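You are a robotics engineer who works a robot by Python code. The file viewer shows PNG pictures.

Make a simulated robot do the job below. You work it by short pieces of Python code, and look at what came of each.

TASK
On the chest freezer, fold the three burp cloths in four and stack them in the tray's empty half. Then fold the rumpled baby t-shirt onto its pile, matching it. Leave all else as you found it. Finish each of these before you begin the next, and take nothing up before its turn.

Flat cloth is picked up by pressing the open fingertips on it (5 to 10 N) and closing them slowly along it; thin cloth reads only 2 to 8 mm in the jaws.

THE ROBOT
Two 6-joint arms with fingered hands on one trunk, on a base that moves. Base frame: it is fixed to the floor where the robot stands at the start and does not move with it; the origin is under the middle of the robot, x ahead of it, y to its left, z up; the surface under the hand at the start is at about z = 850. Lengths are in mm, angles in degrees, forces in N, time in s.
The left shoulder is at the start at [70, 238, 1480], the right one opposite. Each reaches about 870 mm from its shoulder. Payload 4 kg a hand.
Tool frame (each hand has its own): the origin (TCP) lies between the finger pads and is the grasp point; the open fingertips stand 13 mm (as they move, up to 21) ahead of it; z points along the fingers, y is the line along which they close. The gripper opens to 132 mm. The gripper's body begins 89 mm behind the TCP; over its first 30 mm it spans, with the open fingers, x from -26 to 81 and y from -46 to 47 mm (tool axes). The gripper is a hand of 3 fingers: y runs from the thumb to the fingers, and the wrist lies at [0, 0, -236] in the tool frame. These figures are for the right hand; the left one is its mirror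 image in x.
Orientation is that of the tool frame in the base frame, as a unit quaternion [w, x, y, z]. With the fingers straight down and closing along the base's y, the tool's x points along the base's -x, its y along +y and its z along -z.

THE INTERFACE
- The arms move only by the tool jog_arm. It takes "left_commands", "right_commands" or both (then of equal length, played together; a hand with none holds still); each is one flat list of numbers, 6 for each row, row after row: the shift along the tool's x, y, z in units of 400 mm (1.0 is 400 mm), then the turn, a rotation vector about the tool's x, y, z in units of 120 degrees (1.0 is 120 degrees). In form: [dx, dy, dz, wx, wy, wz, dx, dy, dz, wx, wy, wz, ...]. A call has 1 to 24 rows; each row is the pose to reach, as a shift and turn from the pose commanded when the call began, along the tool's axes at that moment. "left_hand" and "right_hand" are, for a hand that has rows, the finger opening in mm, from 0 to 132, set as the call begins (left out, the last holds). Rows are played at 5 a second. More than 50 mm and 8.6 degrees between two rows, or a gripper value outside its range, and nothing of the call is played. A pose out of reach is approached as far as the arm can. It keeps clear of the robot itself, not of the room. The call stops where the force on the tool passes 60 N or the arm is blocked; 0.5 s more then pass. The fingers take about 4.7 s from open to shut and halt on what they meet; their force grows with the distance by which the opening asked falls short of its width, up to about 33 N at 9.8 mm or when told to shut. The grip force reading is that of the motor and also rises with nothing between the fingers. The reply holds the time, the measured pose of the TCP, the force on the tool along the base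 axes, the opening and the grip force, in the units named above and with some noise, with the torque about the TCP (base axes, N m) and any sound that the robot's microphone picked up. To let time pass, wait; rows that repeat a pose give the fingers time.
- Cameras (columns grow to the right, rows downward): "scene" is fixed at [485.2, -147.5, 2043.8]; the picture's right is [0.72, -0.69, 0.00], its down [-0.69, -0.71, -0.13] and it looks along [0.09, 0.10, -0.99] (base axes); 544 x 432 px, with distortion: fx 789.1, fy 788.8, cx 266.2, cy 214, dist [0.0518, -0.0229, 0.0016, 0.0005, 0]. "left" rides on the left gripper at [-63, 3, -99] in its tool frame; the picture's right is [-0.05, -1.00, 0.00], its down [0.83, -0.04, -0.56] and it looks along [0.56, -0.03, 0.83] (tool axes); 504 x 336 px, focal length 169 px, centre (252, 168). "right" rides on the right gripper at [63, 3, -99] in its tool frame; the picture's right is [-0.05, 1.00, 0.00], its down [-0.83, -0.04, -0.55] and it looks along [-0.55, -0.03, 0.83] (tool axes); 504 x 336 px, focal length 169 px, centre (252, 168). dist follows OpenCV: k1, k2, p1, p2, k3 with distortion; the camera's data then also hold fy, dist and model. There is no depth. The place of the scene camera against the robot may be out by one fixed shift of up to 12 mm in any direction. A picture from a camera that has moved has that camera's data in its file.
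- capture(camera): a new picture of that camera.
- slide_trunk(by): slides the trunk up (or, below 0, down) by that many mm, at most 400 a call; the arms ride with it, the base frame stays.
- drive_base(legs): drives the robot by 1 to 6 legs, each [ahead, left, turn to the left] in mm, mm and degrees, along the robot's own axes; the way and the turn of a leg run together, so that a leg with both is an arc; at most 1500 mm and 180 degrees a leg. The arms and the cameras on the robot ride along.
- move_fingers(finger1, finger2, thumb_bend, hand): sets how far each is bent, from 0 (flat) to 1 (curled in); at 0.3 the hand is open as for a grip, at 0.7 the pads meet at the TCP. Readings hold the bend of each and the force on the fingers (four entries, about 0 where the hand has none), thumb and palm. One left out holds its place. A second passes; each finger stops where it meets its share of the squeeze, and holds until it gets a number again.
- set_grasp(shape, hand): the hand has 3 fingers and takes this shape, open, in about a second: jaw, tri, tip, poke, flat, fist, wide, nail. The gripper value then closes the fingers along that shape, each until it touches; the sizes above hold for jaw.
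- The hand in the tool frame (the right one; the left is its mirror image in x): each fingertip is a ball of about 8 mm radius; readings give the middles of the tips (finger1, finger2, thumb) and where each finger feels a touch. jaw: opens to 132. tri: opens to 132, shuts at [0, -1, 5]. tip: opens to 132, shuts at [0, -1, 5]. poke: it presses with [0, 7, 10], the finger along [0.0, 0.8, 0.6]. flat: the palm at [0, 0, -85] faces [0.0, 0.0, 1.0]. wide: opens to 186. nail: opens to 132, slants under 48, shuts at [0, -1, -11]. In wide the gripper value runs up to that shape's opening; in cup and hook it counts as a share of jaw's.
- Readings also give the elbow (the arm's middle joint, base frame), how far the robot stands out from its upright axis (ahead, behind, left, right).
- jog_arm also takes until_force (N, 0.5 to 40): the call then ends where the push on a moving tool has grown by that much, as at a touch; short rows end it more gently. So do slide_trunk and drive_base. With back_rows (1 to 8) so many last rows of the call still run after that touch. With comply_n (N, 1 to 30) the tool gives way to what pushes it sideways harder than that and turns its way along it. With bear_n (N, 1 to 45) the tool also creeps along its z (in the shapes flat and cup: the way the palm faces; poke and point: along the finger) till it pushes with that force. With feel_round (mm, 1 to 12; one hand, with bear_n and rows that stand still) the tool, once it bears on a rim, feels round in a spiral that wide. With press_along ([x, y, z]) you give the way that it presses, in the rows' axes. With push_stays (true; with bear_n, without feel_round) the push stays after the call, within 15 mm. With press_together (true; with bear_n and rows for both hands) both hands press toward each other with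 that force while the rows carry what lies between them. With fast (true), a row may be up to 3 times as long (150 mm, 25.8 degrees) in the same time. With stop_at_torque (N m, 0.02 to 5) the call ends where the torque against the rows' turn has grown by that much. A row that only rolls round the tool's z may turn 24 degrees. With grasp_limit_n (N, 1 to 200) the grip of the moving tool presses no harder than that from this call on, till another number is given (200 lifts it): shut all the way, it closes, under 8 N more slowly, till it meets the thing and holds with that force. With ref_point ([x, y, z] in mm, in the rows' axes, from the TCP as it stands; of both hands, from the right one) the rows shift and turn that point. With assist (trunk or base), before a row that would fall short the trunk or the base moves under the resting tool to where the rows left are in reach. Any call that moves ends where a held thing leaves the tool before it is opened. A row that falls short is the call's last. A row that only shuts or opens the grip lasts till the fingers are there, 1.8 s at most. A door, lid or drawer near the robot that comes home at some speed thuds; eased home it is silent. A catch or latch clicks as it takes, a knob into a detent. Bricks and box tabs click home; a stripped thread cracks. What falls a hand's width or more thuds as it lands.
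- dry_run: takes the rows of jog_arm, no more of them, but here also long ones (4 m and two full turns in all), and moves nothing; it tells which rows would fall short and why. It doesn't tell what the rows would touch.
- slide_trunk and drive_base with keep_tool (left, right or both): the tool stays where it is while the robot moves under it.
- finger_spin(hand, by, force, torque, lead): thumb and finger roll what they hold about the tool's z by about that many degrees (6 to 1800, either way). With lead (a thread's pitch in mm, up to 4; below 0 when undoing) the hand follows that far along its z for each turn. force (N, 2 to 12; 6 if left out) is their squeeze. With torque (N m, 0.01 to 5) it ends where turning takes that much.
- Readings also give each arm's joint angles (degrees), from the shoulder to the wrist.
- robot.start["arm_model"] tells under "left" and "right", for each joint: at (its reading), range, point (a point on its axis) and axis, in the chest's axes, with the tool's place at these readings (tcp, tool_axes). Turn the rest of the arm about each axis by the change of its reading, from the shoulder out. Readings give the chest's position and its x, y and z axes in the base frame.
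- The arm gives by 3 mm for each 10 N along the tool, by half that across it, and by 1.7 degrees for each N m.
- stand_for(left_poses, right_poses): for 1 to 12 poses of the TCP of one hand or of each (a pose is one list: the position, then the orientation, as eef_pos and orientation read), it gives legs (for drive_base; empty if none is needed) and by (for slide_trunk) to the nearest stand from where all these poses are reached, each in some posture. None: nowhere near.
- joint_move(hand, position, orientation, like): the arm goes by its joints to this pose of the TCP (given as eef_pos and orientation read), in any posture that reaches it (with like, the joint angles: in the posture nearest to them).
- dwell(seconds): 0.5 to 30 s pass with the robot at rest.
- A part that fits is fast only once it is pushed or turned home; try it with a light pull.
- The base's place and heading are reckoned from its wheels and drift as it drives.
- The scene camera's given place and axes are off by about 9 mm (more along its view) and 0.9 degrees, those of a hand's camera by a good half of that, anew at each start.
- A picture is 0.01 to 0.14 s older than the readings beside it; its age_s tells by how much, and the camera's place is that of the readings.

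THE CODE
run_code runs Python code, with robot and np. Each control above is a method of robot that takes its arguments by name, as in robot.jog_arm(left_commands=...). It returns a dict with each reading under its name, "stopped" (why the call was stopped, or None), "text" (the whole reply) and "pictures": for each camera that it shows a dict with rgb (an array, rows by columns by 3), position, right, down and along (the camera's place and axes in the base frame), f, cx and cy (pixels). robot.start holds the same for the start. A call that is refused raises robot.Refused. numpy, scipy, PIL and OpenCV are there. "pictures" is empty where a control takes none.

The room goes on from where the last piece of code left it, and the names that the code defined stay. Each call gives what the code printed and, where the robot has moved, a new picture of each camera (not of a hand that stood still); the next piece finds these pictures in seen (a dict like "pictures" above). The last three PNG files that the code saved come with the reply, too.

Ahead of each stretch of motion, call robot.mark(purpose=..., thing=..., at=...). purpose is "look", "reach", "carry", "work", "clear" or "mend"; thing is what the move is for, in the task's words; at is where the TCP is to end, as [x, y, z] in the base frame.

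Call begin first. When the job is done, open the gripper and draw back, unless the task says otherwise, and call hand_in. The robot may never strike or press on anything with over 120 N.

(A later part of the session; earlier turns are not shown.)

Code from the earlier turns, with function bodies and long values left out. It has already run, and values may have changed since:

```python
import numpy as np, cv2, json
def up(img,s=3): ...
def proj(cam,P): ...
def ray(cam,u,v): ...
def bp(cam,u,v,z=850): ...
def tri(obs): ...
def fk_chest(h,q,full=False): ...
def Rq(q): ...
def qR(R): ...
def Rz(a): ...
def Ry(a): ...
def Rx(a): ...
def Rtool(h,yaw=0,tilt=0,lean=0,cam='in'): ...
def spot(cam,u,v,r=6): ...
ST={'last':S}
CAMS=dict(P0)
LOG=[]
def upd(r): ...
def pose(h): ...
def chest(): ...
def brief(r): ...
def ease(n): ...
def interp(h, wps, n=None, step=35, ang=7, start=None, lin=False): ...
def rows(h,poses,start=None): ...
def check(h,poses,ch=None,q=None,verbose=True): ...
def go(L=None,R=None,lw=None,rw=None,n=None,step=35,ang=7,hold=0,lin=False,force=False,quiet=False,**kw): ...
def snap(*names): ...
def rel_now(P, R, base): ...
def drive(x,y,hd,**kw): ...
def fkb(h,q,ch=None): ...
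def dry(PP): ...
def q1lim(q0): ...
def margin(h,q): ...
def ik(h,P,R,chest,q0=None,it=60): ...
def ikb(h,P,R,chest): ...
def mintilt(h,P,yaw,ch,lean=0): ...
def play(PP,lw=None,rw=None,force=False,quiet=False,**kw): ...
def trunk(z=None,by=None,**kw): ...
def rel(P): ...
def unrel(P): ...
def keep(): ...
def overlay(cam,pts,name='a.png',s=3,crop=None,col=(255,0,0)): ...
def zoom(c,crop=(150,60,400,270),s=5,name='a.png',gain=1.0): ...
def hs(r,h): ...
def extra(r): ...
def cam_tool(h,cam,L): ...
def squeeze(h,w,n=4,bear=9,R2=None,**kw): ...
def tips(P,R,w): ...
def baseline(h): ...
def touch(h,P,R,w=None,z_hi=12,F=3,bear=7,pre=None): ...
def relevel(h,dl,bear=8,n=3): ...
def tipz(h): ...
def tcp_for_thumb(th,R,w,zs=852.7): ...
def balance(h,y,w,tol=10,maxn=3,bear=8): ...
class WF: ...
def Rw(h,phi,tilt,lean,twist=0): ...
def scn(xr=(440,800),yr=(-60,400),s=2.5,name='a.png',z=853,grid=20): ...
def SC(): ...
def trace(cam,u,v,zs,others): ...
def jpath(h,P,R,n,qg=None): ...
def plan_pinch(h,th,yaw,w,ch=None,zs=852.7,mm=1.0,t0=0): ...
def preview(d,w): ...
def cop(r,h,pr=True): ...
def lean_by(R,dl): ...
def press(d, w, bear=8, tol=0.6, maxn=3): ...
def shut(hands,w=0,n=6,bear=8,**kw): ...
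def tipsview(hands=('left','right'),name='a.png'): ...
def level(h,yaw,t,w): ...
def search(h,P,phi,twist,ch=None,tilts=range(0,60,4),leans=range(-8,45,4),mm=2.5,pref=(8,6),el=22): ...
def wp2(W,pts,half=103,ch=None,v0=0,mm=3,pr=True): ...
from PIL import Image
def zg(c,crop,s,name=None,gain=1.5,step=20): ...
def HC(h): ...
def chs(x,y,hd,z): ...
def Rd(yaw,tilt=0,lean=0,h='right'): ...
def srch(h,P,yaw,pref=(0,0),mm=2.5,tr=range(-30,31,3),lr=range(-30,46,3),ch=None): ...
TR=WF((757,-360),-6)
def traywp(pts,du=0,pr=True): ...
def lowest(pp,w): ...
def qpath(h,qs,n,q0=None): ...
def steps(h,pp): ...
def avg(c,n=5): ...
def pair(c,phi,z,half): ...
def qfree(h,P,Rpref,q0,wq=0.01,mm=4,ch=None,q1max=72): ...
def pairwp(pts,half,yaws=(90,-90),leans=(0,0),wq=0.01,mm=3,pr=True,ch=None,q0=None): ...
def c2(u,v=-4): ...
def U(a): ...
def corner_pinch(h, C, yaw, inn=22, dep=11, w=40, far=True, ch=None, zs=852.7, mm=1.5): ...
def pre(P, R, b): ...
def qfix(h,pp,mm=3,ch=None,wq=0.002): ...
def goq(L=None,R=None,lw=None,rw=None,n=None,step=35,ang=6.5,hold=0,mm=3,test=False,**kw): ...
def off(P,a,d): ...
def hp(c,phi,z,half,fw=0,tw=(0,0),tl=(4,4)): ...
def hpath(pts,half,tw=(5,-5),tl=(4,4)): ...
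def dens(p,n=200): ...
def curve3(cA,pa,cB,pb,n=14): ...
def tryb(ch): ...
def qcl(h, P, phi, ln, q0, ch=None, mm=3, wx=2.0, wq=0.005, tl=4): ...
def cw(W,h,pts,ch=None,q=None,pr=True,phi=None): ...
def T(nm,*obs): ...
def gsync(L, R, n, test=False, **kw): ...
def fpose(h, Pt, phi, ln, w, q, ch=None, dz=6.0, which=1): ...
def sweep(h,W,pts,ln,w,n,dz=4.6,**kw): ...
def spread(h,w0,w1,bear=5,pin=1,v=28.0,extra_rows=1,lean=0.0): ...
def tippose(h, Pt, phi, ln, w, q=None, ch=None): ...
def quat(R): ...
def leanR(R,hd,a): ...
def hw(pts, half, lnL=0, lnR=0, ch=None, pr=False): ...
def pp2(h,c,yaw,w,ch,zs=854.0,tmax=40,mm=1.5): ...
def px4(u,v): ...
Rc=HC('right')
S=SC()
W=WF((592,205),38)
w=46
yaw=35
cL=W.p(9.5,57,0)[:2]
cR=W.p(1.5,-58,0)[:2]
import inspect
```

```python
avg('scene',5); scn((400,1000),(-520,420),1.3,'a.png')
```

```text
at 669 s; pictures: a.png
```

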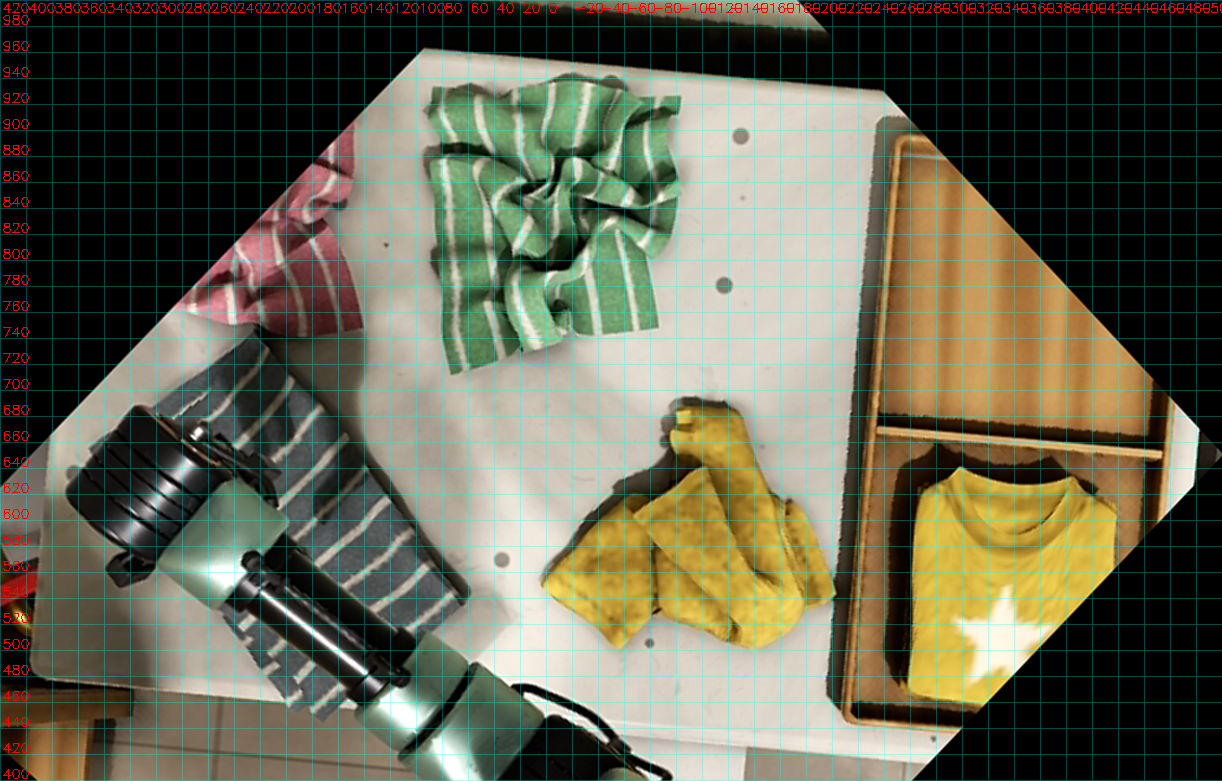

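```python
B=(98,-72,27.5); ch=chs(*B,1400)
cL=(564.4,255.8); cR=(628.9,160.2); w=46
PL,RL,tL=pp2('left',cL,35,w,ch); PR,RR,tR=pp2('right',cR,35,w,ch)
print(PL.round(),tL,PR.round(),tR)
print(tips(PL,RL,w).round(),tips(PR,RR,w).round())
for h,P,R in (('left',PL,RL),('right',PR,RR)):
    print(h,ikb(h,P+[0,0,25],R,ch), R[:,2].round(2))
# right hand hover reachable now?
print(ikb('right',PR+[0,0,40],RR,chest()), chest())
print(ST['last']['robot x, y, heading'])
avg('right',3); Image.fromarray(up(CAMS['right']['rgb'],2)).save('a.png')
```

```text
[563. 257. 869.] 24 [630. 159. 870.] 22
[[584. 282. 862.]
 [596. 264. 872.]
 [539. 238. 863.]] [[648. 187. 871.]
 [661. 170. 862.]
 [603. 142. 864.]]
left (2.0910141954208346, array([ 22.34464416,  -8.56548617,   0.        ,  70.9554997 ,
        15.04743138, -85.66040122,   9.31954141])) [ 0.28 -0.3  -0.91]
right (1.5749193477373868, array([ 32.36360868, -11.81598282,   0.        ,  55.17565171,
        12.15003673, -85.82248092,  -2.53809451])) [-0.17  0.34 -0.93]
(18.780601852007024, array([ 16.40011841,  14.00460638,   0.        ,  88.0400052 ,
        34.772942  , -96.21939815,  15.74131834])) (97.4, -71.4, 1365.5, 48.0)
[98.3, -70.8, 48.0]
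at 669 s; pictures: a.png
```

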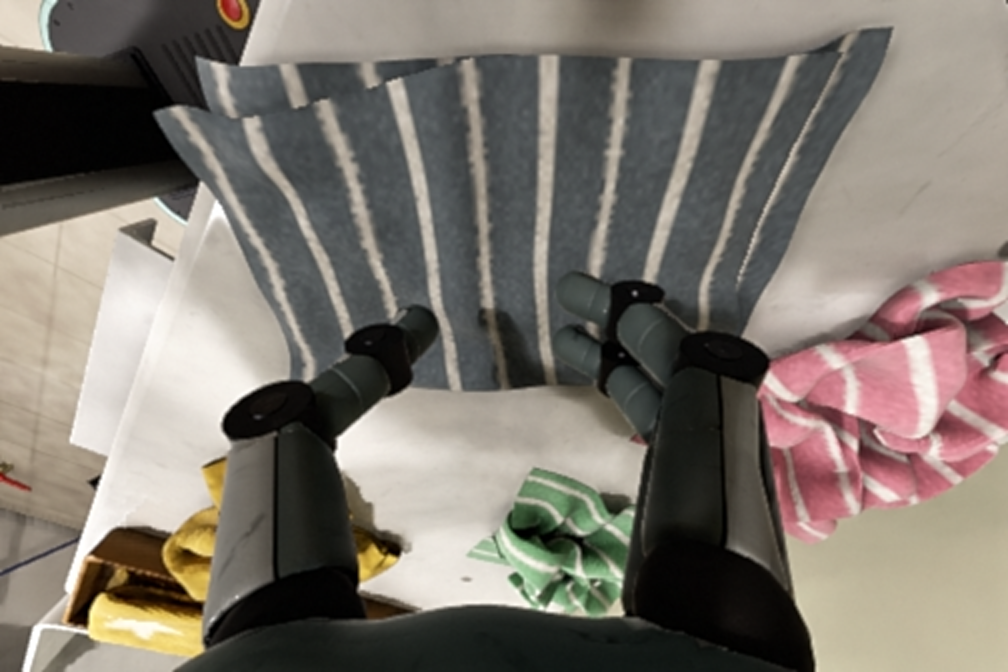

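```python
robot.mark(purpose='reach',thing='blue burp cloth',at=[float(x) for x in PR])
goq(R=[(PR+[0,0,28],RR)],rw=46)
drive(*B,keep_tool='right')
trunk(1400,keep_tool='right')
print(pose('right')[0],pose('left')[0],chest())
PP=goq(L=[(PL+[0,0,90],RL),(PL+[0,0,22],RL)],R=[(PR+[0,0,22],RR)],test=True)
print(len(PP['left']),steps('left',PP['left']),steps('right',PP['right']))
```

```text
NOTE ["right joints allow a turn about the tool's z of: [150.0, -180.0]"]
t 670.6 stopped None
  left [349.1, 394.6, 1065.0] F [0.5, 0.3, 0.5] w 27.6 gf 0.0 q [16.2, -6.3, 0.0, 118.6, 17.6, -111.8, -23.1]
  right [630.0, 158.2, 897.2] F [-0.5, 0.5, 0.1] w 46.2 gf 0.0 q [15.5, 13.9, 0.0, 87.5, 34.8, -94.4, 14.8]
t 674.1 stopped None
  left [495.9, 276.1, 1064.9] F [0.0, 0.0, 0.6] w 27.6 gf 0.0 q [16.1, -6.3, 0.0, 118.7, 17.5, -111.8, -23.1]
  right [629.4, 160.0, 897.2] F [0.0, 0.6, -0.3] w 46.2 gf 0.0 q [32.9, -12.6, 0.0, 61.6, 11.6, -92.2, -1.0]
[93.9, -76.1, 27.5] [98.0, -73.1, 1365.5]
chest [98.2, -73.0, 1399.7] None
[629.6 160.1 896.4] [ 496.   275.9 1098.5] (98.2, -73.0, 1399.7, 27.5)
left dev max 5 end 0 (np.float64(28.2), np.float64(7.4))
right dev max 1 end 1 (np.float64(0.6), np.float64(1.4))
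10 (np.float64(28.2), np.float64(7.4)) (np.float64(0.6), np.float64(1.4))
at 675 s; pictures: scene, right, left
```

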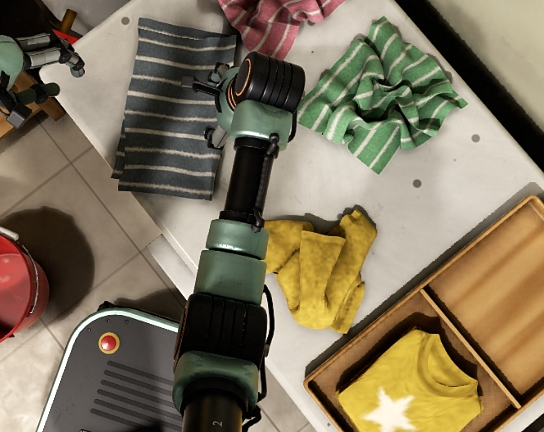

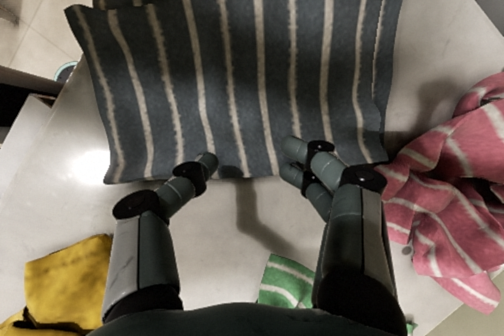

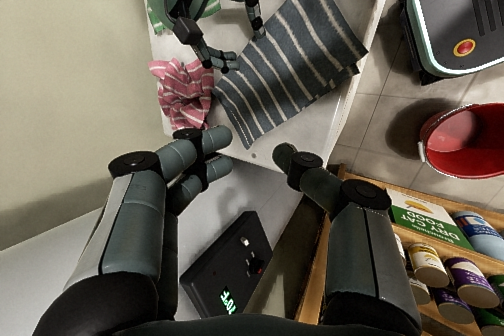

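```python
ch=chest()
PL,RL,tL=pp2('left',cL,35,w,ch); PR,RR,tR=pp2('right',cR,35,w,ch); print(tL,tR)
robot.mark(purpose='reach',thing='blue burp cloth',at=[float(x) for x in PL])
goq(L=[(PL+[-10,5,90],RL),(PL+[0,0,20],RL)],R=[(PR+[0,0,20],RR)],lw=46)
preview({'left':(PL,RL),'right':(PR,RR)},w)
```

```text
22 22
left dev max 4 end 1 (np.float64(28.6), np.float64(7.4))
right dev max 1 end 1 (np.float64(0.9), np.float64(1.4))
NOTE ["left joints allow a turn about the tool's z of: [180.0, -160.0]", "right joints allow a turn about the tool's z of: [170.0, -170.0]"]
t 678.4 stopped None
  left [563.1, 257.5, 889.9] F [0.2, 0.0, 0.8] w 45.2 gf 0.0 q [24.4, -8.6, 0.0, 68.1, 14.3, -86.0, 9.5]
  right [629.3, 157.9, 890.7] F [-0.2, 0.4, -0.3] w 46.2 gf 0.0 q [34.0, -11.2, 0.0, 52.5, 13.9, -85.2, -3.0]
at 678 s; pictures: scene, right, left, a.png
```

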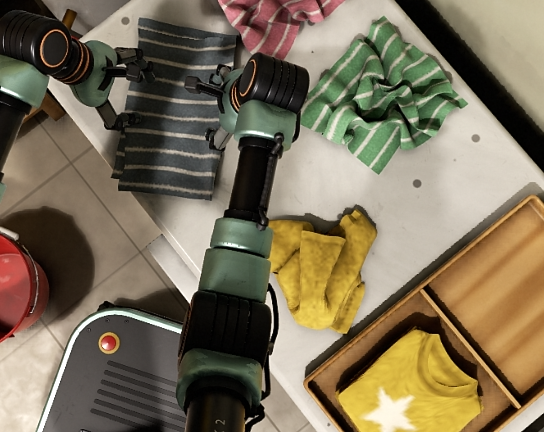

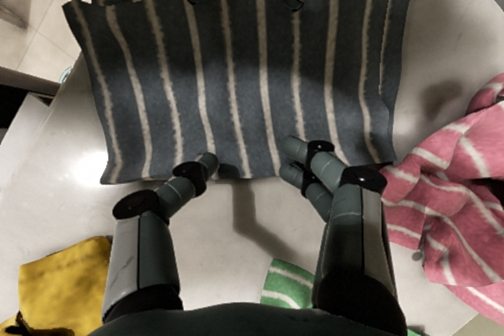

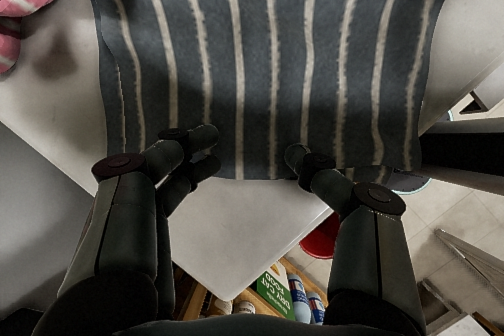

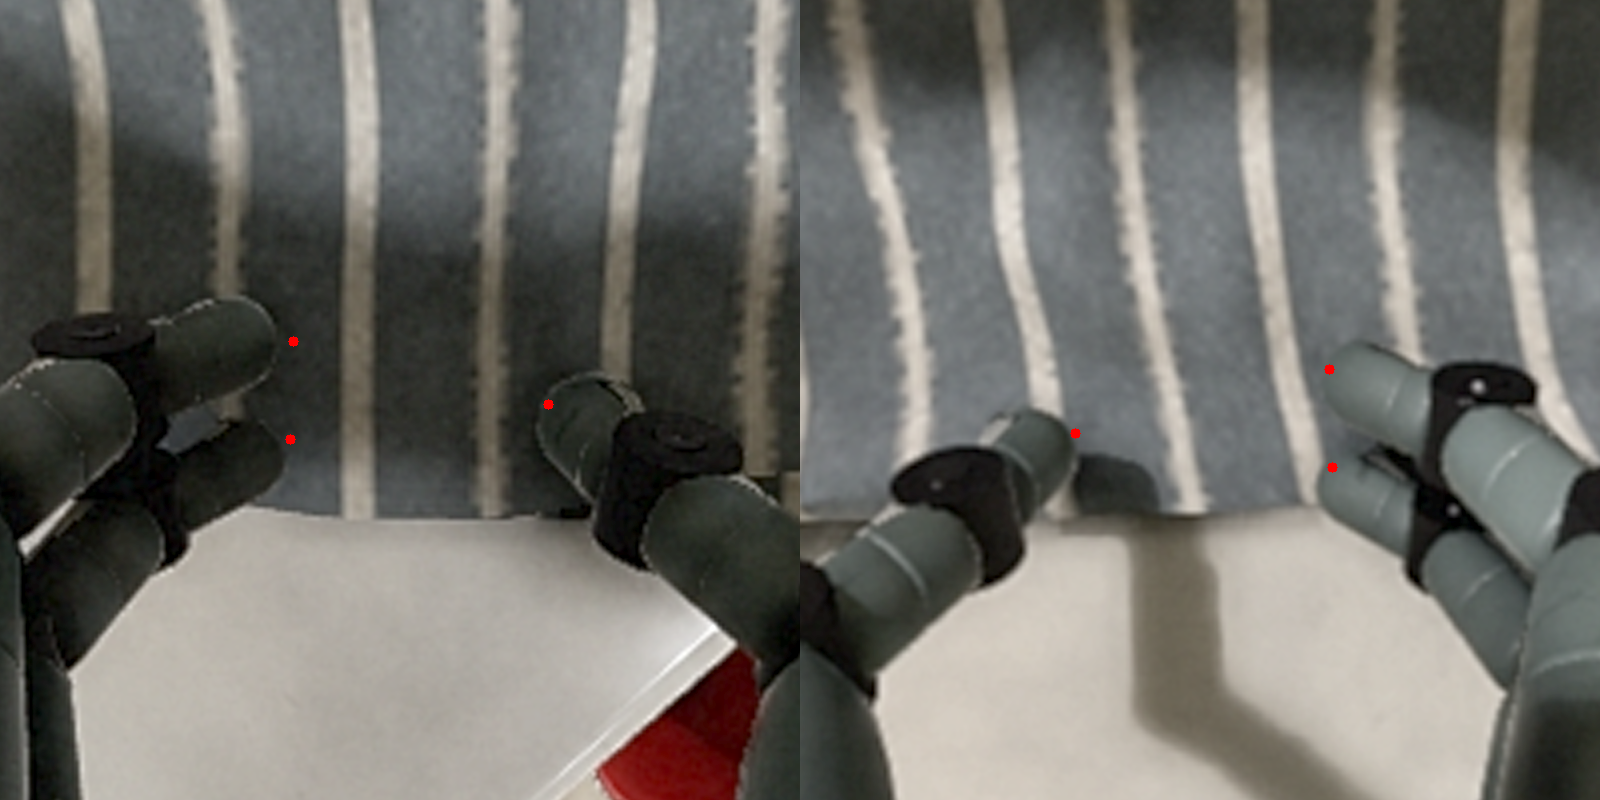

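```python
cR=(625.2,164.9); PR,RR,tR=pp2('right',cR,35,w,ch); print(tR)
robot.mark(purpose='work',thing='blue burp cloth: pinch its middle',at=[float(x) for x in PR])
ys=press({'left':(PL,RL),'right':(PR,RR)},w,bear=8)
r=shut(['left','right'],18,5,bear=8,grasp_limit_n=15)
r=shut(['left','right'],0,4,bear=5,grasp_limit_n=15)
```

```text
22
   left cop 0.1 Fz -7.7 z 867.4 lean 4.1 w 46.2 ff [0.0, 0.0, 0.0, 0.1, 0.9, 0.0]
   right cop 8.2 Fz -10.7 z 868.1 lean 3.6 w 45.8 ff [0.1, 0.5, 0.1, 0.1, 0.6, 0.0]
[] 682.4
left [567.2, 254.6, 866.5] F [-0.2, 0.7, 10.3] w 12.7 gf 0.9 ff [0.1, 0.0, 0.0, 0.1, 0.0, 0.1] tips [[-11.7, 13.0, 4.6], [12.0, 11.4, 2.8], [-0.5, -13.2, 2.4]] touch None
right [625.0, 167.9, 867.3] F [1.7, 0.6, 9.4] w 14.1 gf 1.0 ff [0.0, 0.0, 0.0, 0.0, 0.1, 0.0] tips [[11.6, 13.8, 5.6], [-12.2, 11.7, 3.0], [-0.5, -14.0, 3.4]] touch None
[] 683.9
left [567.7, 254.3, 867.5] F [1.7, -0.6, 7.5] w 5.9 gf 15.4 ff [0.1, 0.1, 0.1, 0.0, 0.0, 0.0] tips [[-11.7, 7.3, 3.2], [11.8, 8.1, 3.2], [-0.2, -6.9, 1.2]] touch None
right [624.7, 167.5, 867.5] F [0.3, 2.0, 5.6] w 12.0 gf 14.9 ff [0.0, 0.0, 0.1, 0.0, 0.0, 0.1] tips [[12.2, 10.0, 2.9], [-11.7, 9.6, 3.0], [0.1, -9.9, 1.4]] touch None
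at 684 s; pictures: scene, right, left
```

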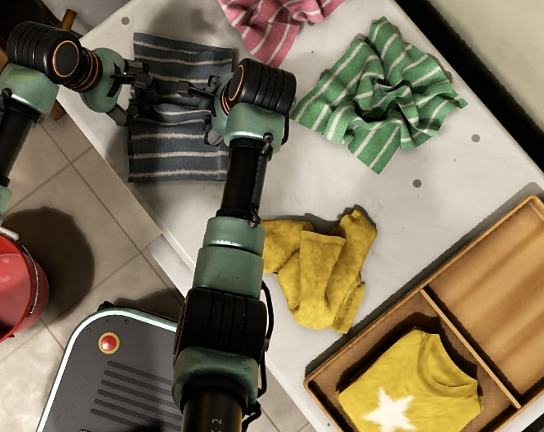

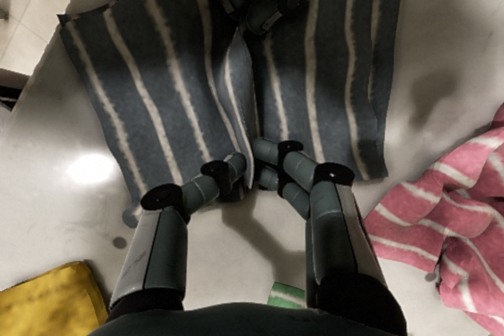

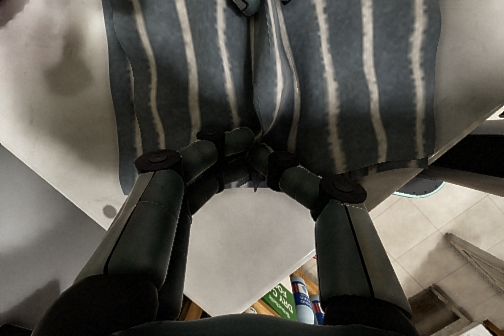

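```python
def hw2(pts,half,ch=None,pr=False,tl=22,q=None):
    out={'left':[],'right':[]}; q=q or {h:np.array(ST['last'][h+'_joint angles']) for h in out}
    for pt in pts:
        c,phi,z,ln=pt[:4]; t=pt[4] if len(pt)>4 else tl
        for h,P in zip(out,pair(c,phi,z,half)):
            q[h],p,r_=qcl(h,P,phi,ln,q[h],ch,tl=t); out[h].append((P,r_))
            if pr: print(h[0],P.round(),round(np.linalg.norm(p-P),1),q[h].round().astype(int).tolist(),'z',(Rz(-phi)@r_[:,2]).round(2),'y',(Rz(-phi)@r_[:,1]).round(2))
    return out['left'],out['right']
c0=(pose('left')[0]+pose('right')[0])/2; d=pose('left')[0]-pose('right')[0]; print(c0,np.linalg.norm(d),np.degrees(np.arctan2(-d[0],d[1])))
L,R=hw2([(c0,33.3,920,4),(c0,33.3,1030,0)],52,pr=True)
print('tray')
ch2=chs(115,-350,-4,1400)
for v,z,ln in [(130,1010,30),(60,980,35),(15,975,35),(-30,925,40),(-65,885,45)]:
    P=TR.p(v,0,z); hw2([(P,-6,z,ln)],52,ch2,pr=True)
print(TR.p(100,0,0),TR.p(0,100,0))
```

```text
[596.2 210.9 867.5] 103.84238055822874 33.29218656414519
l [568. 254. 920.] 0.0 [26, -9, 0, 70, 15, -90, 11] z [ 0.04 -0.4  -0.92] y [1.   0.01 0.03]
r [625. 167. 920.] 0.0 [36, -11, 0, 53, 17, -89, 1] z [ 0.01  0.43 -0.9 ] y [ 1. -0.  0.]
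l [ 568.  254. 1030.] 0.0 [32, -10, 0, 80, 14, -109, 16] z [-0.01 -0.39 -0.92] y [ 1.   -0.   -0.01]
r [ 625.  167. 1030.] 0.0 [41, -13, 0, 64, 18, -108, 7] z [-0.06  0.44 -0.9 ] y [ 1.    0.03 -0.06]
tray
l [ 892. -322. 1010.] 0.0 [55, -6, 0, 32, 20, -58, 2] z [ 0.47 -0.37 -0.8 ] y [0.88 0.2  0.43]
r [ 881. -425. 1010.] 0.0 [56, -12, 0, 29, 12, -53, 12] z [ 0.47  0.37 -0.8 ] y [ 0.88 -0.2   0.43]
l [ 822. -315.  980.] 0.0 [32, -7, 0, 66, 17, -65, 5] z [ 0.53 -0.37 -0.76] y [0.85 0.23 0.48]
r [ 811. -418.  980.] 0.1 [36, -11, 0, 57, 20, -65, 10] z [ 0.41  0.5  -0.76] y [ 0.91 -0.23  0.34]
l [ 777. -310.  975.] 0.0 [23, -8, 0, 79, 17, -69, 5] z [ 0.52 -0.39 -0.76] y [0.85 0.24 0.47]
r [ 766. -413.  975.] 0.1 [30, -10, 0, 66, 28, -72, 9] z [ 0.33  0.6  -0.73] y [ 0.95 -0.21  0.25]
l [ 733. -305.  925.] 0.0 [11, -7, 0, 83, 24, -59, 1] z [ 0.58 -0.42 -0.7 ] y [0.82 0.3  0.49]
r [ 722. -409.  925.] 0.2 [17, -7, 0, 70, 45, -61, 0] z [ 0.41  0.72 -0.57] y [ 0.91 -0.32  0.25]
l [ 698. -301.  885.] 0.0 [2, -7, 0, 84, 28, -48, -4] z [ 0.64 -0.41 -0.65] y [0.77 0.34 0.54]
r [ 687. -405.  885.] 0.2 [9, -7, 0, 69, 55, -52, -9] z [ 0.48  0.73 -0.49] y [ 0.88 -0.4   0.27]
[ 856.45218954 -370.45284633    0.        ] [ 767.45284633 -260.54781046    0.        ]
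at 684 s; pictures: none, as the robot has not moved
```

```python
robot.mark(purpose='work',thing='blue burp cloth: second fold',at=[625,167,1030])
L,R=hw2([(c0,33.3,920,4),(c0,33.3,1030,0)],52)
r=gsync(L,R,9)
avg('scene',3);avg('left',3);avg('right',3)
Image.fromarray(np.hstack([up(CAMS['left']['rgb'],2),up(CAMS['right']['rgb'],2)])).save('a.png')
```

```text
dist [104, 104, 104, 104, 104, 104, 104, 104, 104] (np.float64(22.5), np.float64(1.5)) (np.float64(22.5), np.float64(2.1)) low 862 862
NOTE ["left joints allow a turn about the tool's z of: [180.0, -150.0]", "right joints allow a turn about the tool's z of: [160.0, -180.0]"]
t 686.2 stopped None
  left [567.1, 254.8, 1025.6] F [0.7, -0.8, 0.1] w 4.9 gf 15.0 q [31.9, -10.4, 0.0, 81.3, 14.7, -109.5, 16.2]
  right [624.1, 166.7, 1027.2] F [-0.2, 1.2, -0.1] w 8.2 gf 15.3 q [40.1, -12.9, 0.0, 65.8, 17.1, -108.6, 7.4]
at 687 s; pictures: scene, right, left
```

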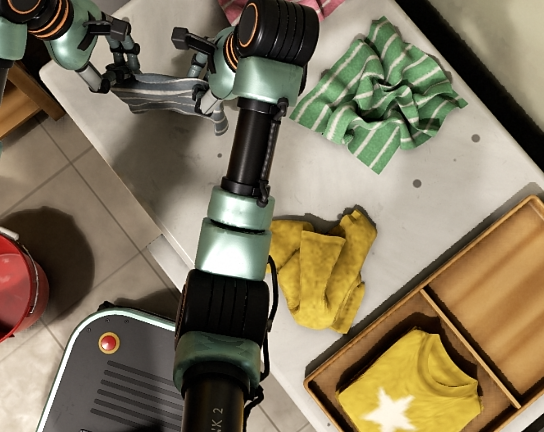

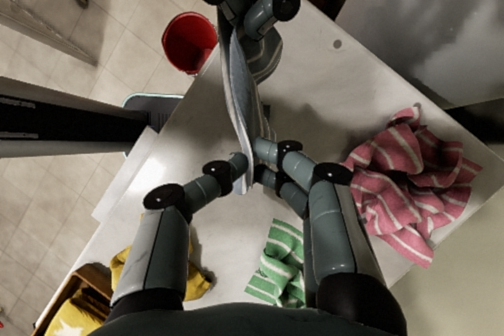

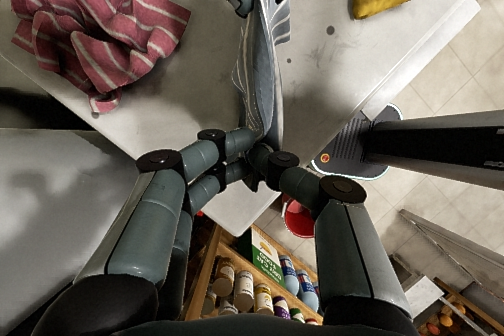

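View /workdir/runs/start0/a.png

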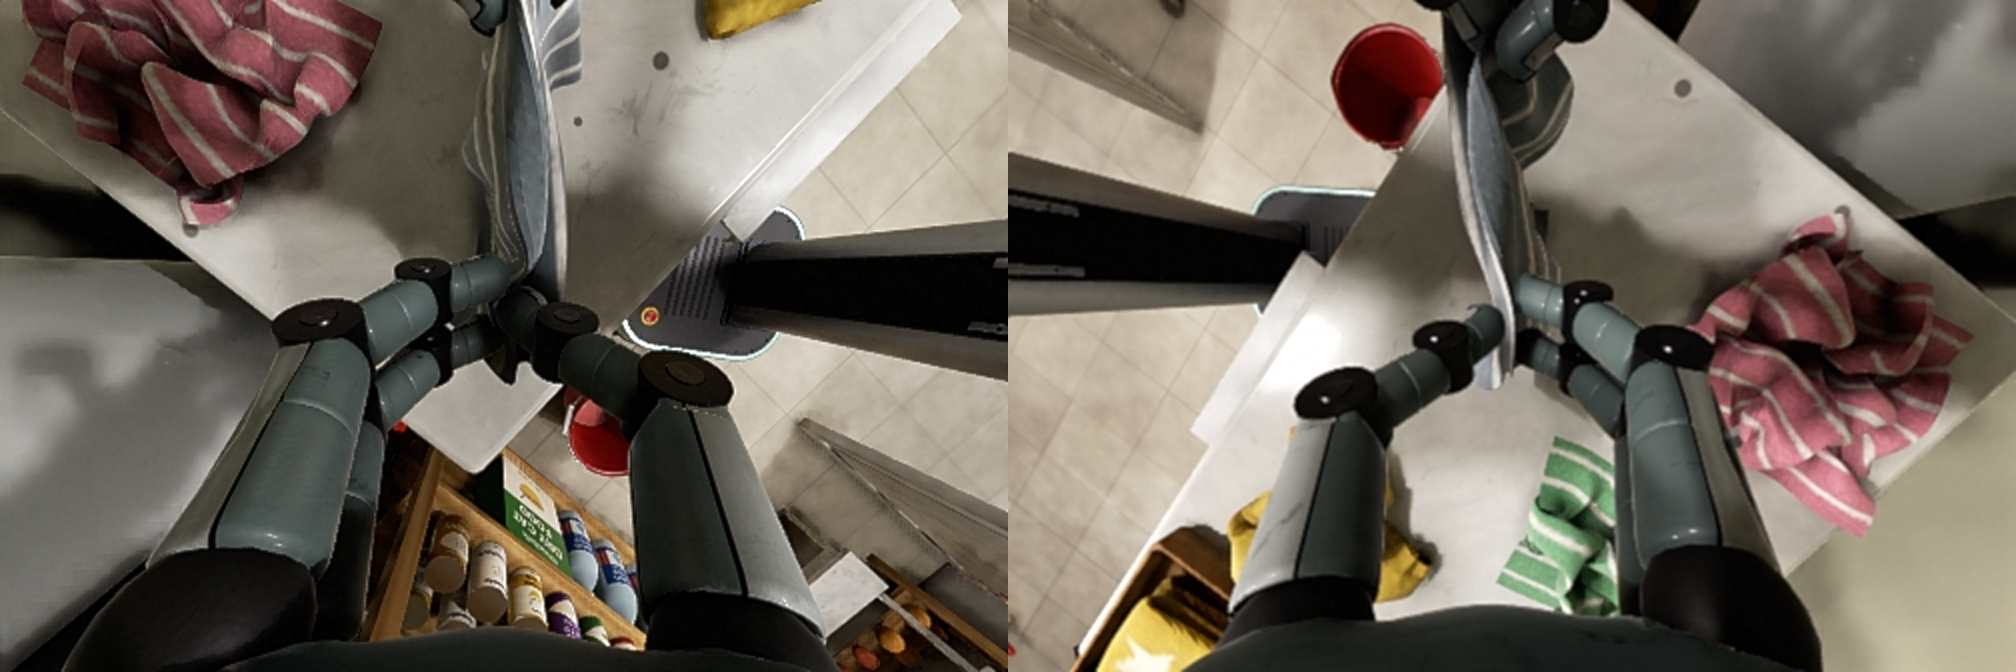

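```python
zg(CAMS['scene'],(70,20,270,170),6,'b.png',1.6)
for bx,bz in [(115,1400),(90,1400),(115,1365),(115,1450),(60,1400)]:
    by=-360+(757-bx)*np.tan(np.radians(6))
    ch2=chs(bx,by,-6,bz); print('base',bx,round(by),bz)
    q={'left':np.array([30,-10,0,70,15,-70,5.]),'right':np.array([30,-10,0,70,15,-70,5.])}
    for v,z,ln in [(135,1000,30),(15,975,30),(-65,880,25)]:
        P=TR.p(v,0,z); hw2([(P,-6,z,ln)],52,ch2,pr=True,q=q)
```

```text
base 115 -293 1400
l [ 897. -322. 1000.] 0.0 [55, -10, 0, 28, 16, -49, 7] z [ 0.53 -0.36 -0.77] y [0.85 0.22 0.48]
r [ 886. -426. 1000.] 0.0 [55, -9, 0, 28, 16, -49, 7] z [ 0.53  0.36 -0.77] y [ 0.85 -0.22  0.48]
l [ 777. -310.  975.] 0.0 [29, -10, 0, 70, 19, -74, 8] z [ 0.39 -0.46 -0.8 ] y [0.92 0.2  0.34]
r [ 766. -413.  975.] 0.0 [29, -10, 0, 70, 19, -74, 8] z [ 0.39  0.46 -0.8 ] y [ 0.92 -0.2   0.34]
l [ 698. -301.  880.] 0.1 [16, -7, 0, 71, 29, -68, 0] z [ 0.32 -0.56 -0.77] y [0.95 0.19 0.26]
r [ 687. -405.  880.] 0.1 [16, -7, 0, 71, 29, -68, 0] z [ 0.32  0.56 -0.77] y [ 0.95 -0.19  0.26]
base 90 -290 1400
l [ 897. -322. 1000.] 0.3 [53, -11, 0, 28, 13, -35, 8] z [ 0.68 -0.31 -0.66] y [0.73 0.29 0.62]
r [ 886. -426. 1000.] 0.3 [53, -11, 0, 28, 13, -35, 8] z [ 0.68  0.31 -0.66] y [ 0.73 -0.29  0.62]
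l [ 777. -310.  975.] 0.0 [33, -10, 0, 64, 15, -69, 8] z [ 0.43 -0.41 -0.8 ] y [0.9  0.2  0.38]
r [ 766. -413.  975.] 0.0 [33, -10, 0, 64, 15, -69, 8] z [ 0.43  0.41 -0.8 ] y [ 0.9  -0.2   0.38]
l [ 698. -301.  880.] 0.1 [23, -8, 0, 63, 24, -68, 1] z [ 0.29 -0.5  -0.81] y [0.96 0.15 0.25]
r [ 687. -405.  880.] 0.1 [23, -8, 0, 63, 24, -68, 1] z [ 0.29  0.5  -0.81] y [ 0.96 -0.15  0.25]
base 115 -293 1365
l [ 897. -322. 1000.] 0.0 [58, -9, 0, 31, 16, -58, 8] z [ 0.48 -0.37 -0.8 ] y [0.88 0.2  0.43]
r [ 886. -426. 1000.] 0.0 [58, -9, 0, 31, 16, -58, 8] z [ 0.48  0.37 -0.8 ] y [ 0.88 -0.2   0.43]
l [ 777. -310.  975.] 0.0 [30, -10, 0, 75, 19, -79, 10] z [ 0.39 -0.47 -0.79] y [0.92 0.2  0.33]
r [ 766. -413.  975.] 0.0 [30, -10, 0, 75, 19, -79, 10] z [ 0.39  0.47 -0.79] y [ 0.92 -0.2   0.33]
l [ 698. -301.  880.] 0.1 [16, -7, 0, 77, 29, -74, 3] z [ 0.31 -0.57 -0.76] y [0.95 0.19 0.25]
r [ 687. -405.  880.] 0.1 [16, -7, 0, 77, 29, -74, 3] z [ 0.31  0.57 -0.76] y [ 0.95 -0.19  0.25]
base 115 -293 1450
l [ 897. -322. 1000.] 0.3 [48, -11, 0, 28, 13, -32, 6] z [ 0.67 -0.3  -0.68] y [0.74 0.27 0.62]
r [ 886. -426. 1000.] 0.3 [48, -11, 0, 28, 13, -32, 6] z [ 0.67  0.3  -0.68] y [ 0.74 -0.27  0.62]
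l [ 777. -310.  975.] 0.0 [28, -9, 0, 62, 19, -65, 5] z [ 0.41 -0.45 -0.8 ] y [0.91 0.2  0.36]
r [ 766. -413.  975.] 0.0 [28, -9, 0, 62, 19, -65, 5] z [ 0.41  0.45 -0.8 ] y [ 0.91 -0.2   0.36]
l [ 698. -301.  880.] 0.1 [18, -7, 0, 60, 29, -59, -4] z [ 0.33 -0.53 -0.78] y [0.94 0.19 0.28]
r [ 687. -405.  880.] 0.1 [18, -7, 0, 60, 29, -59, -4] z [ 0.33  0.53 -0.78] y [ 0.94 -0.19  0.28]
base 60 -287 1400
l [ 897. -322. 1000.] 11.9 [50, -12, 0, 25, 1, -14, 18] z [ 0.86 -0.22 -0.46] y [0.51 0.36 0.78]
r [ 886. -426. 1000.] 11.8 [50, -12, 0, 25, 1, -14, 18] z [ 0.86  0.21 -0.46] y [ 0.51 -0.36  0.78]
l [ 777. -310.  975.] 0.0 [38, -11, 0, 55, 13, -64, 8] z [ 0.46 -0.37 -0.8 ] y [0.89 0.19 0.42]
r [ 766. -413.  975.] 0.0 [38, -11, 0, 55, 13, -64, 8] z [ 0.46  0.37 -0.8 ] y [ 0.89 -0.19  0.42]
l [ 698. -301.  880.] 0.0 [28, -9, 0, 57, 19, -63, 2] z [ 0.34 -0.44 -0.83] y [0.94 0.16 0.3 ]
r [ 687. -405.  880.] 0.0 [28, -9, 0, 57, 19, -63, 2] z [ 0.34  0.44 -0.83] y [ 0.94 -0.16  0.3 ]
at 687 s; pictures: b.png
```

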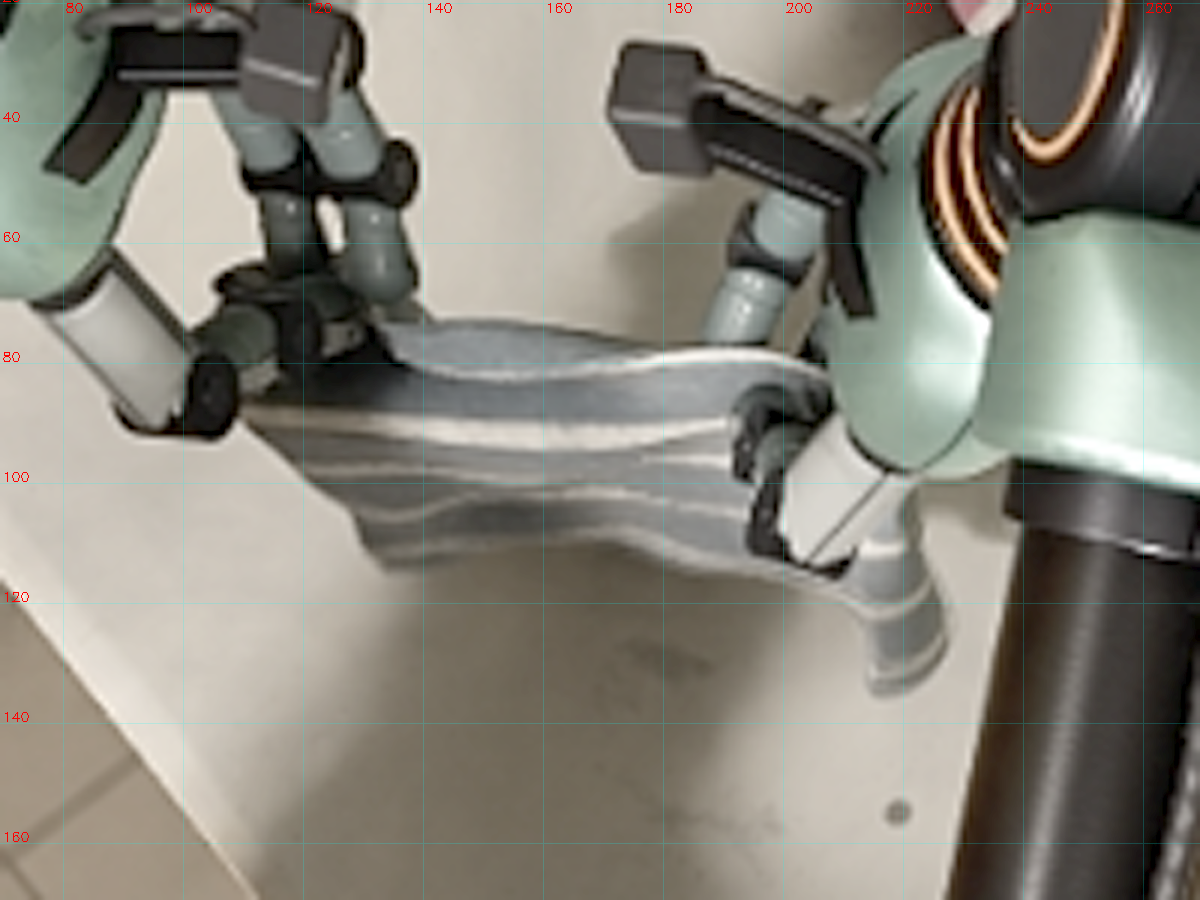

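```python
print([ (k,v) for k,v in ST['last'].items() if 'stands' in k])
b=ST['last']['robot x, y, heading']
c1=np.array(b[:2])+U(b[2])[:2]*660
robot.mark(purpose='carry',thing='blue burp cloth to the tray',at=[770,-413,1060])
L,R=hw2([(c1,b[2],1062,18)],52,pr=True)
r=gsync(L,R,7)
def legs_to(pts):
    b=list(ST['last']['robot x, y, heading']); out=[]
    for x,y,hd in pts:
        th=hd-b[2]; v=Rz(-(b[2]+th/2))@np.array([x-b[0],y-b[1],0]); t=np.radians(th)
        if abs(t)>1e-3: v=v/(np.sin(t/2)/(t/2))
        out.append([float(v[0]),float(v[1]),float(th)]); b=[x,y,hd]
    return out
def drive2(pts,**kw):
    r=upd(robot.drive_base(legs=legs_to(pts),**kw)); brief(r); print(r['robot x, y, heading'],r['chest position'],extra(r)); return r
print(legs_to([(80,-185,8),(105,-291,-6)]))
```

```text
[('stands out', [660.0, 260.0, 300.0, 300.0])]
l [ 655.  275. 1062.] 0.0 [39, -12, 0, 72, 12, -93, 12] z [ 0.27 -0.39 -0.88] y [0.96 0.11 0.25]
r [ 703.  183. 1062.] 0.0 [39, -12, 0, 73, 12, -93, 12] z [ 0.27  0.39 -0.88] y [ 0.96 -0.11  0.25]
dist [105, 105, 104, 104, 104, 104, 104] (np.float64(17.3), np.float64(2.8)) (np.float64(15.6), np.float64(4.0)) low 1012 1013
NOTE ["left joints allow a turn about the tool's z of: [180.0, -160.0]", "right joints allow a turn about the tool's z of: [160.0, -180.0]"]
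t 688.7 stopped None
  left [656.0, 274.9, 1062.2] F [0.3, -0.4, 0.0] w 4.9 gf 15.2 q [39.2, -12.4, 0.0, 73.6, 11.5, -94.2, 12.1]
  right [704.3, 182.0, 1061.6] F [-0.7, 1.4, -0.5] w 8.0 gf 15.1 q [38.6, -12.2, 0.0, 74.5, 11.5, -93.9, 12.2]
[[-46.69354034890631, -100.05572688522483, -19.5], [23.203918827304218, -106.68536999234446, -14.0]]
at 689 s; pictures: scene, right, left
```

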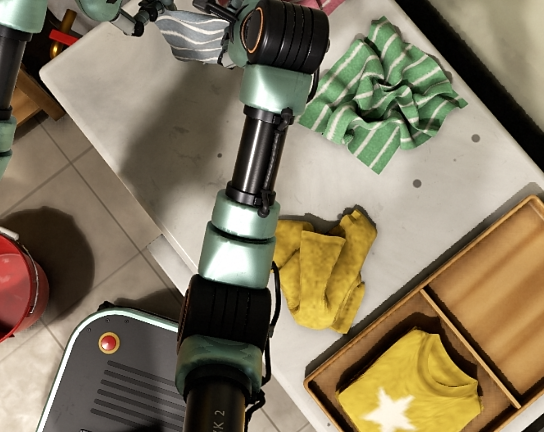

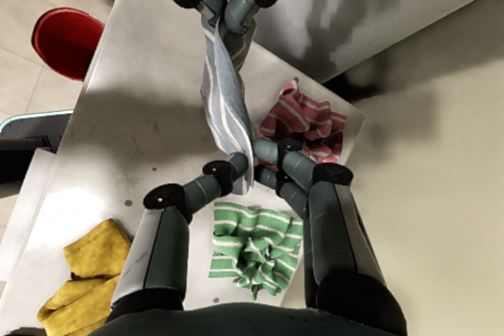

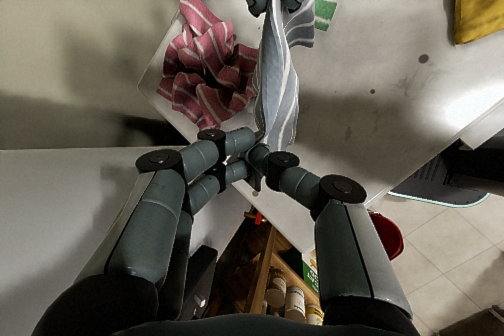

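```python
cand=[]
for i,(c,cam,st) in enumerate(LOG):
    if c=='scene': continue
    try:
        uv=[proj(cam,np.array(p,float)) for p in [(300,-550,50),(0,-560,50)]]
        dep=[(np.array(p)-cam['position'])@cam['along'] for p in [(300,-550,50),(0,-560,50)]]
    except Exception as e: continue
    ok=[d>0 and 10<u[0]<494 and 10<u[1]<220 for u,d in zip(uv,dep)]
    if all(ok): cand.append((i,c,np.round(cam['position']),np.round(uv).tolist(),st['robot x, y, heading']))
print(len(cand))
for x in cand[::max(1,len(cand)//15)]: print(x)
print(sorted({tuple(np.round(st['robot x, y, heading'])) for _,_,st in LOG if 'robot x, y, heading' in st},key=lambda t:t[1])[:8])
```

```text
169
(2, 'left', array([ 582.,  351., 1133.]), [[428.0, 31.0], [426.0, 88.0]], [92.5, -21.6, 24.7])
(60, 'left', array([ 599.,  279., 1339.]), [[199.0, 153.0], [183.0, 182.0]], [42.2, -66.7, 21.8])
(117, 'right', array([ 607.,   82., 1008.]), [[156.0, 197.0], [108.0, 173.0]], [68.7, -68.5, 19.3])
(168, 'right', array([683., 239., 983.]), [[291.0, 193.0], [262.0, 213.0]], [83.1, -121.6, 61.7])
(207, 'left', array([ 556.,  269., 1146.]), [[264.0, 164.0], [251.0, 195.0]], [100.8, -72.4, 20.6])
(239, 'right', array([ 732.,  213., 1164.]), [[363.0, 121.0], [342.0, 155.0]], [86.1, -74.6, 27.8])
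(256, 'right', array([ 755.,  161., 1074.]), [[352.0, 146.0], [337.0, 181.0]], [86.1, -74.6, 27.8])
(282, 'right', array([674., 182., 986.]), [[186.0, 173.0], [142.0, 169.0]], [96.2, -73.9, 27.5])
(366, 'right', array([ 669.,  110., 1096.]), [[185.0, 212.0], [139.0, 217.0]], [85.5, -72.3, 27.3])
(447, 'right', array([622., 234., 981.]), [[286.0, 193.0], [250.0, 196.0]], [93.4, -72.0, 37.8])
(521, 'right', array([ 710.,  189., 1049.]), [[269.0, 198.0], [236.0, 208.0]], [86.3, -75.7, 36.2])
(535, 'right', array([ 456.,  290., 1009.]), [[81.0, 99.0], [47.0, 28.0]], [89.0, -73.1, 54.1])
(699, 'right', array([ 566.,   96., 1082.]), [[178.0, 153.0], [129.0, 144.0]], [91.5, -66.1, 51.8])
(727, 'right', array([ 534.,  182., 1009.]), [[184.0, 167.0], [137.0, 155.0]], [91.5, -66.1, 51.8])
(801, 'right', array([ 555.,  257., 1011.]), [[148.0, 151.0], [96.0, 127.0]], [98.3, -70.8, 48.0])
(820, 'left', array([ 582.,  242., 1142.]), [[360.0, 53.0], [396.0, 84.0]], [93.9, -76.0, 27.5])
[(np.float64(83.0), np.float64(-122.0), np.float64(62.0)), (np.float64(-13.0), np.float64(-113.0), np.float64(29.0)), (np.float64(25.0), np.float64(-96.0), np.float64(44.0)), (np.float64(31.0), np.float64(-90.0), np.float64(33.0)), (np.float64(-53.0), np.float64(-89.0), np.float64(19.0)), (np.float64(-25.0), np.float64(-88.0), np.float64(28.0)), (np.float64(86.0), np.float64(-87.0), np.float64(31.0)), (np.float64(86.0), np.float64(-86.0), np.float64(37.0))]
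at 689 s; pictures: none, as the robot has not moved
```

```python
def foot(b,z=0):
    pts=np.array([[260,260],[260,-260],[-260,-260],[-260,260],[260,260]],float)
    out=[]
    for a,c in zip(pts,pts[1:]):
        for t in np.linspace(0,1,15): out.append(Rz(b[2])@np.r_[a+(c-a)*t,z]+[b[0],b[1],0])
    return out
sel=[]
for i,(c,cam,st) in enumerate(LOG):
    if c=='scene': continue
    p=cam['position']
    # is the floor spot visible past the freezer front edge?
    T_=np.array([200,-560,0.]); t=(p[2]-851)/p[2]; X=p+(T_-p)*t
    u=proj(cam,T_)
    if X[0]<435+0.11*X[1] and (T_-p)@cam['along']>0 and 5<u[0]<500 and 5<u[1]<300: sel.append(i)
print(sel)
ims=[]
for i in [sel[int(k)] for k in np.linspace(0,len(sel)-1,4)]:
    c,cam,st=LOG[i]; im=up(cam['rgb'],2).copy()
    for P in foot((105,-291,-6)):
        if (P-cam['position'])@cam['along']>0:
            u,v=proj(cam,P); cv2.circle(im,(int(u*2),int(v*2)),2,(255,0,0),-1)
    ims.append(im)
Image.fromarray(np.vstack([np.hstack(ims[:2]),np.hstack(ims[2:])])).save('a.png')
```

```text
[4, 5, 19, 21, 52, 57, 67, 100, 160, 162, 212, 213, 214, 219, 267, 269, 270, 271, 272, 302, 305, 313, 314, 315, 534, 535, 536, 537, 538, 539, 540, 541, 542, 543, 751, 752]
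at 689 s; pictures: none, as the robot has not moved
```

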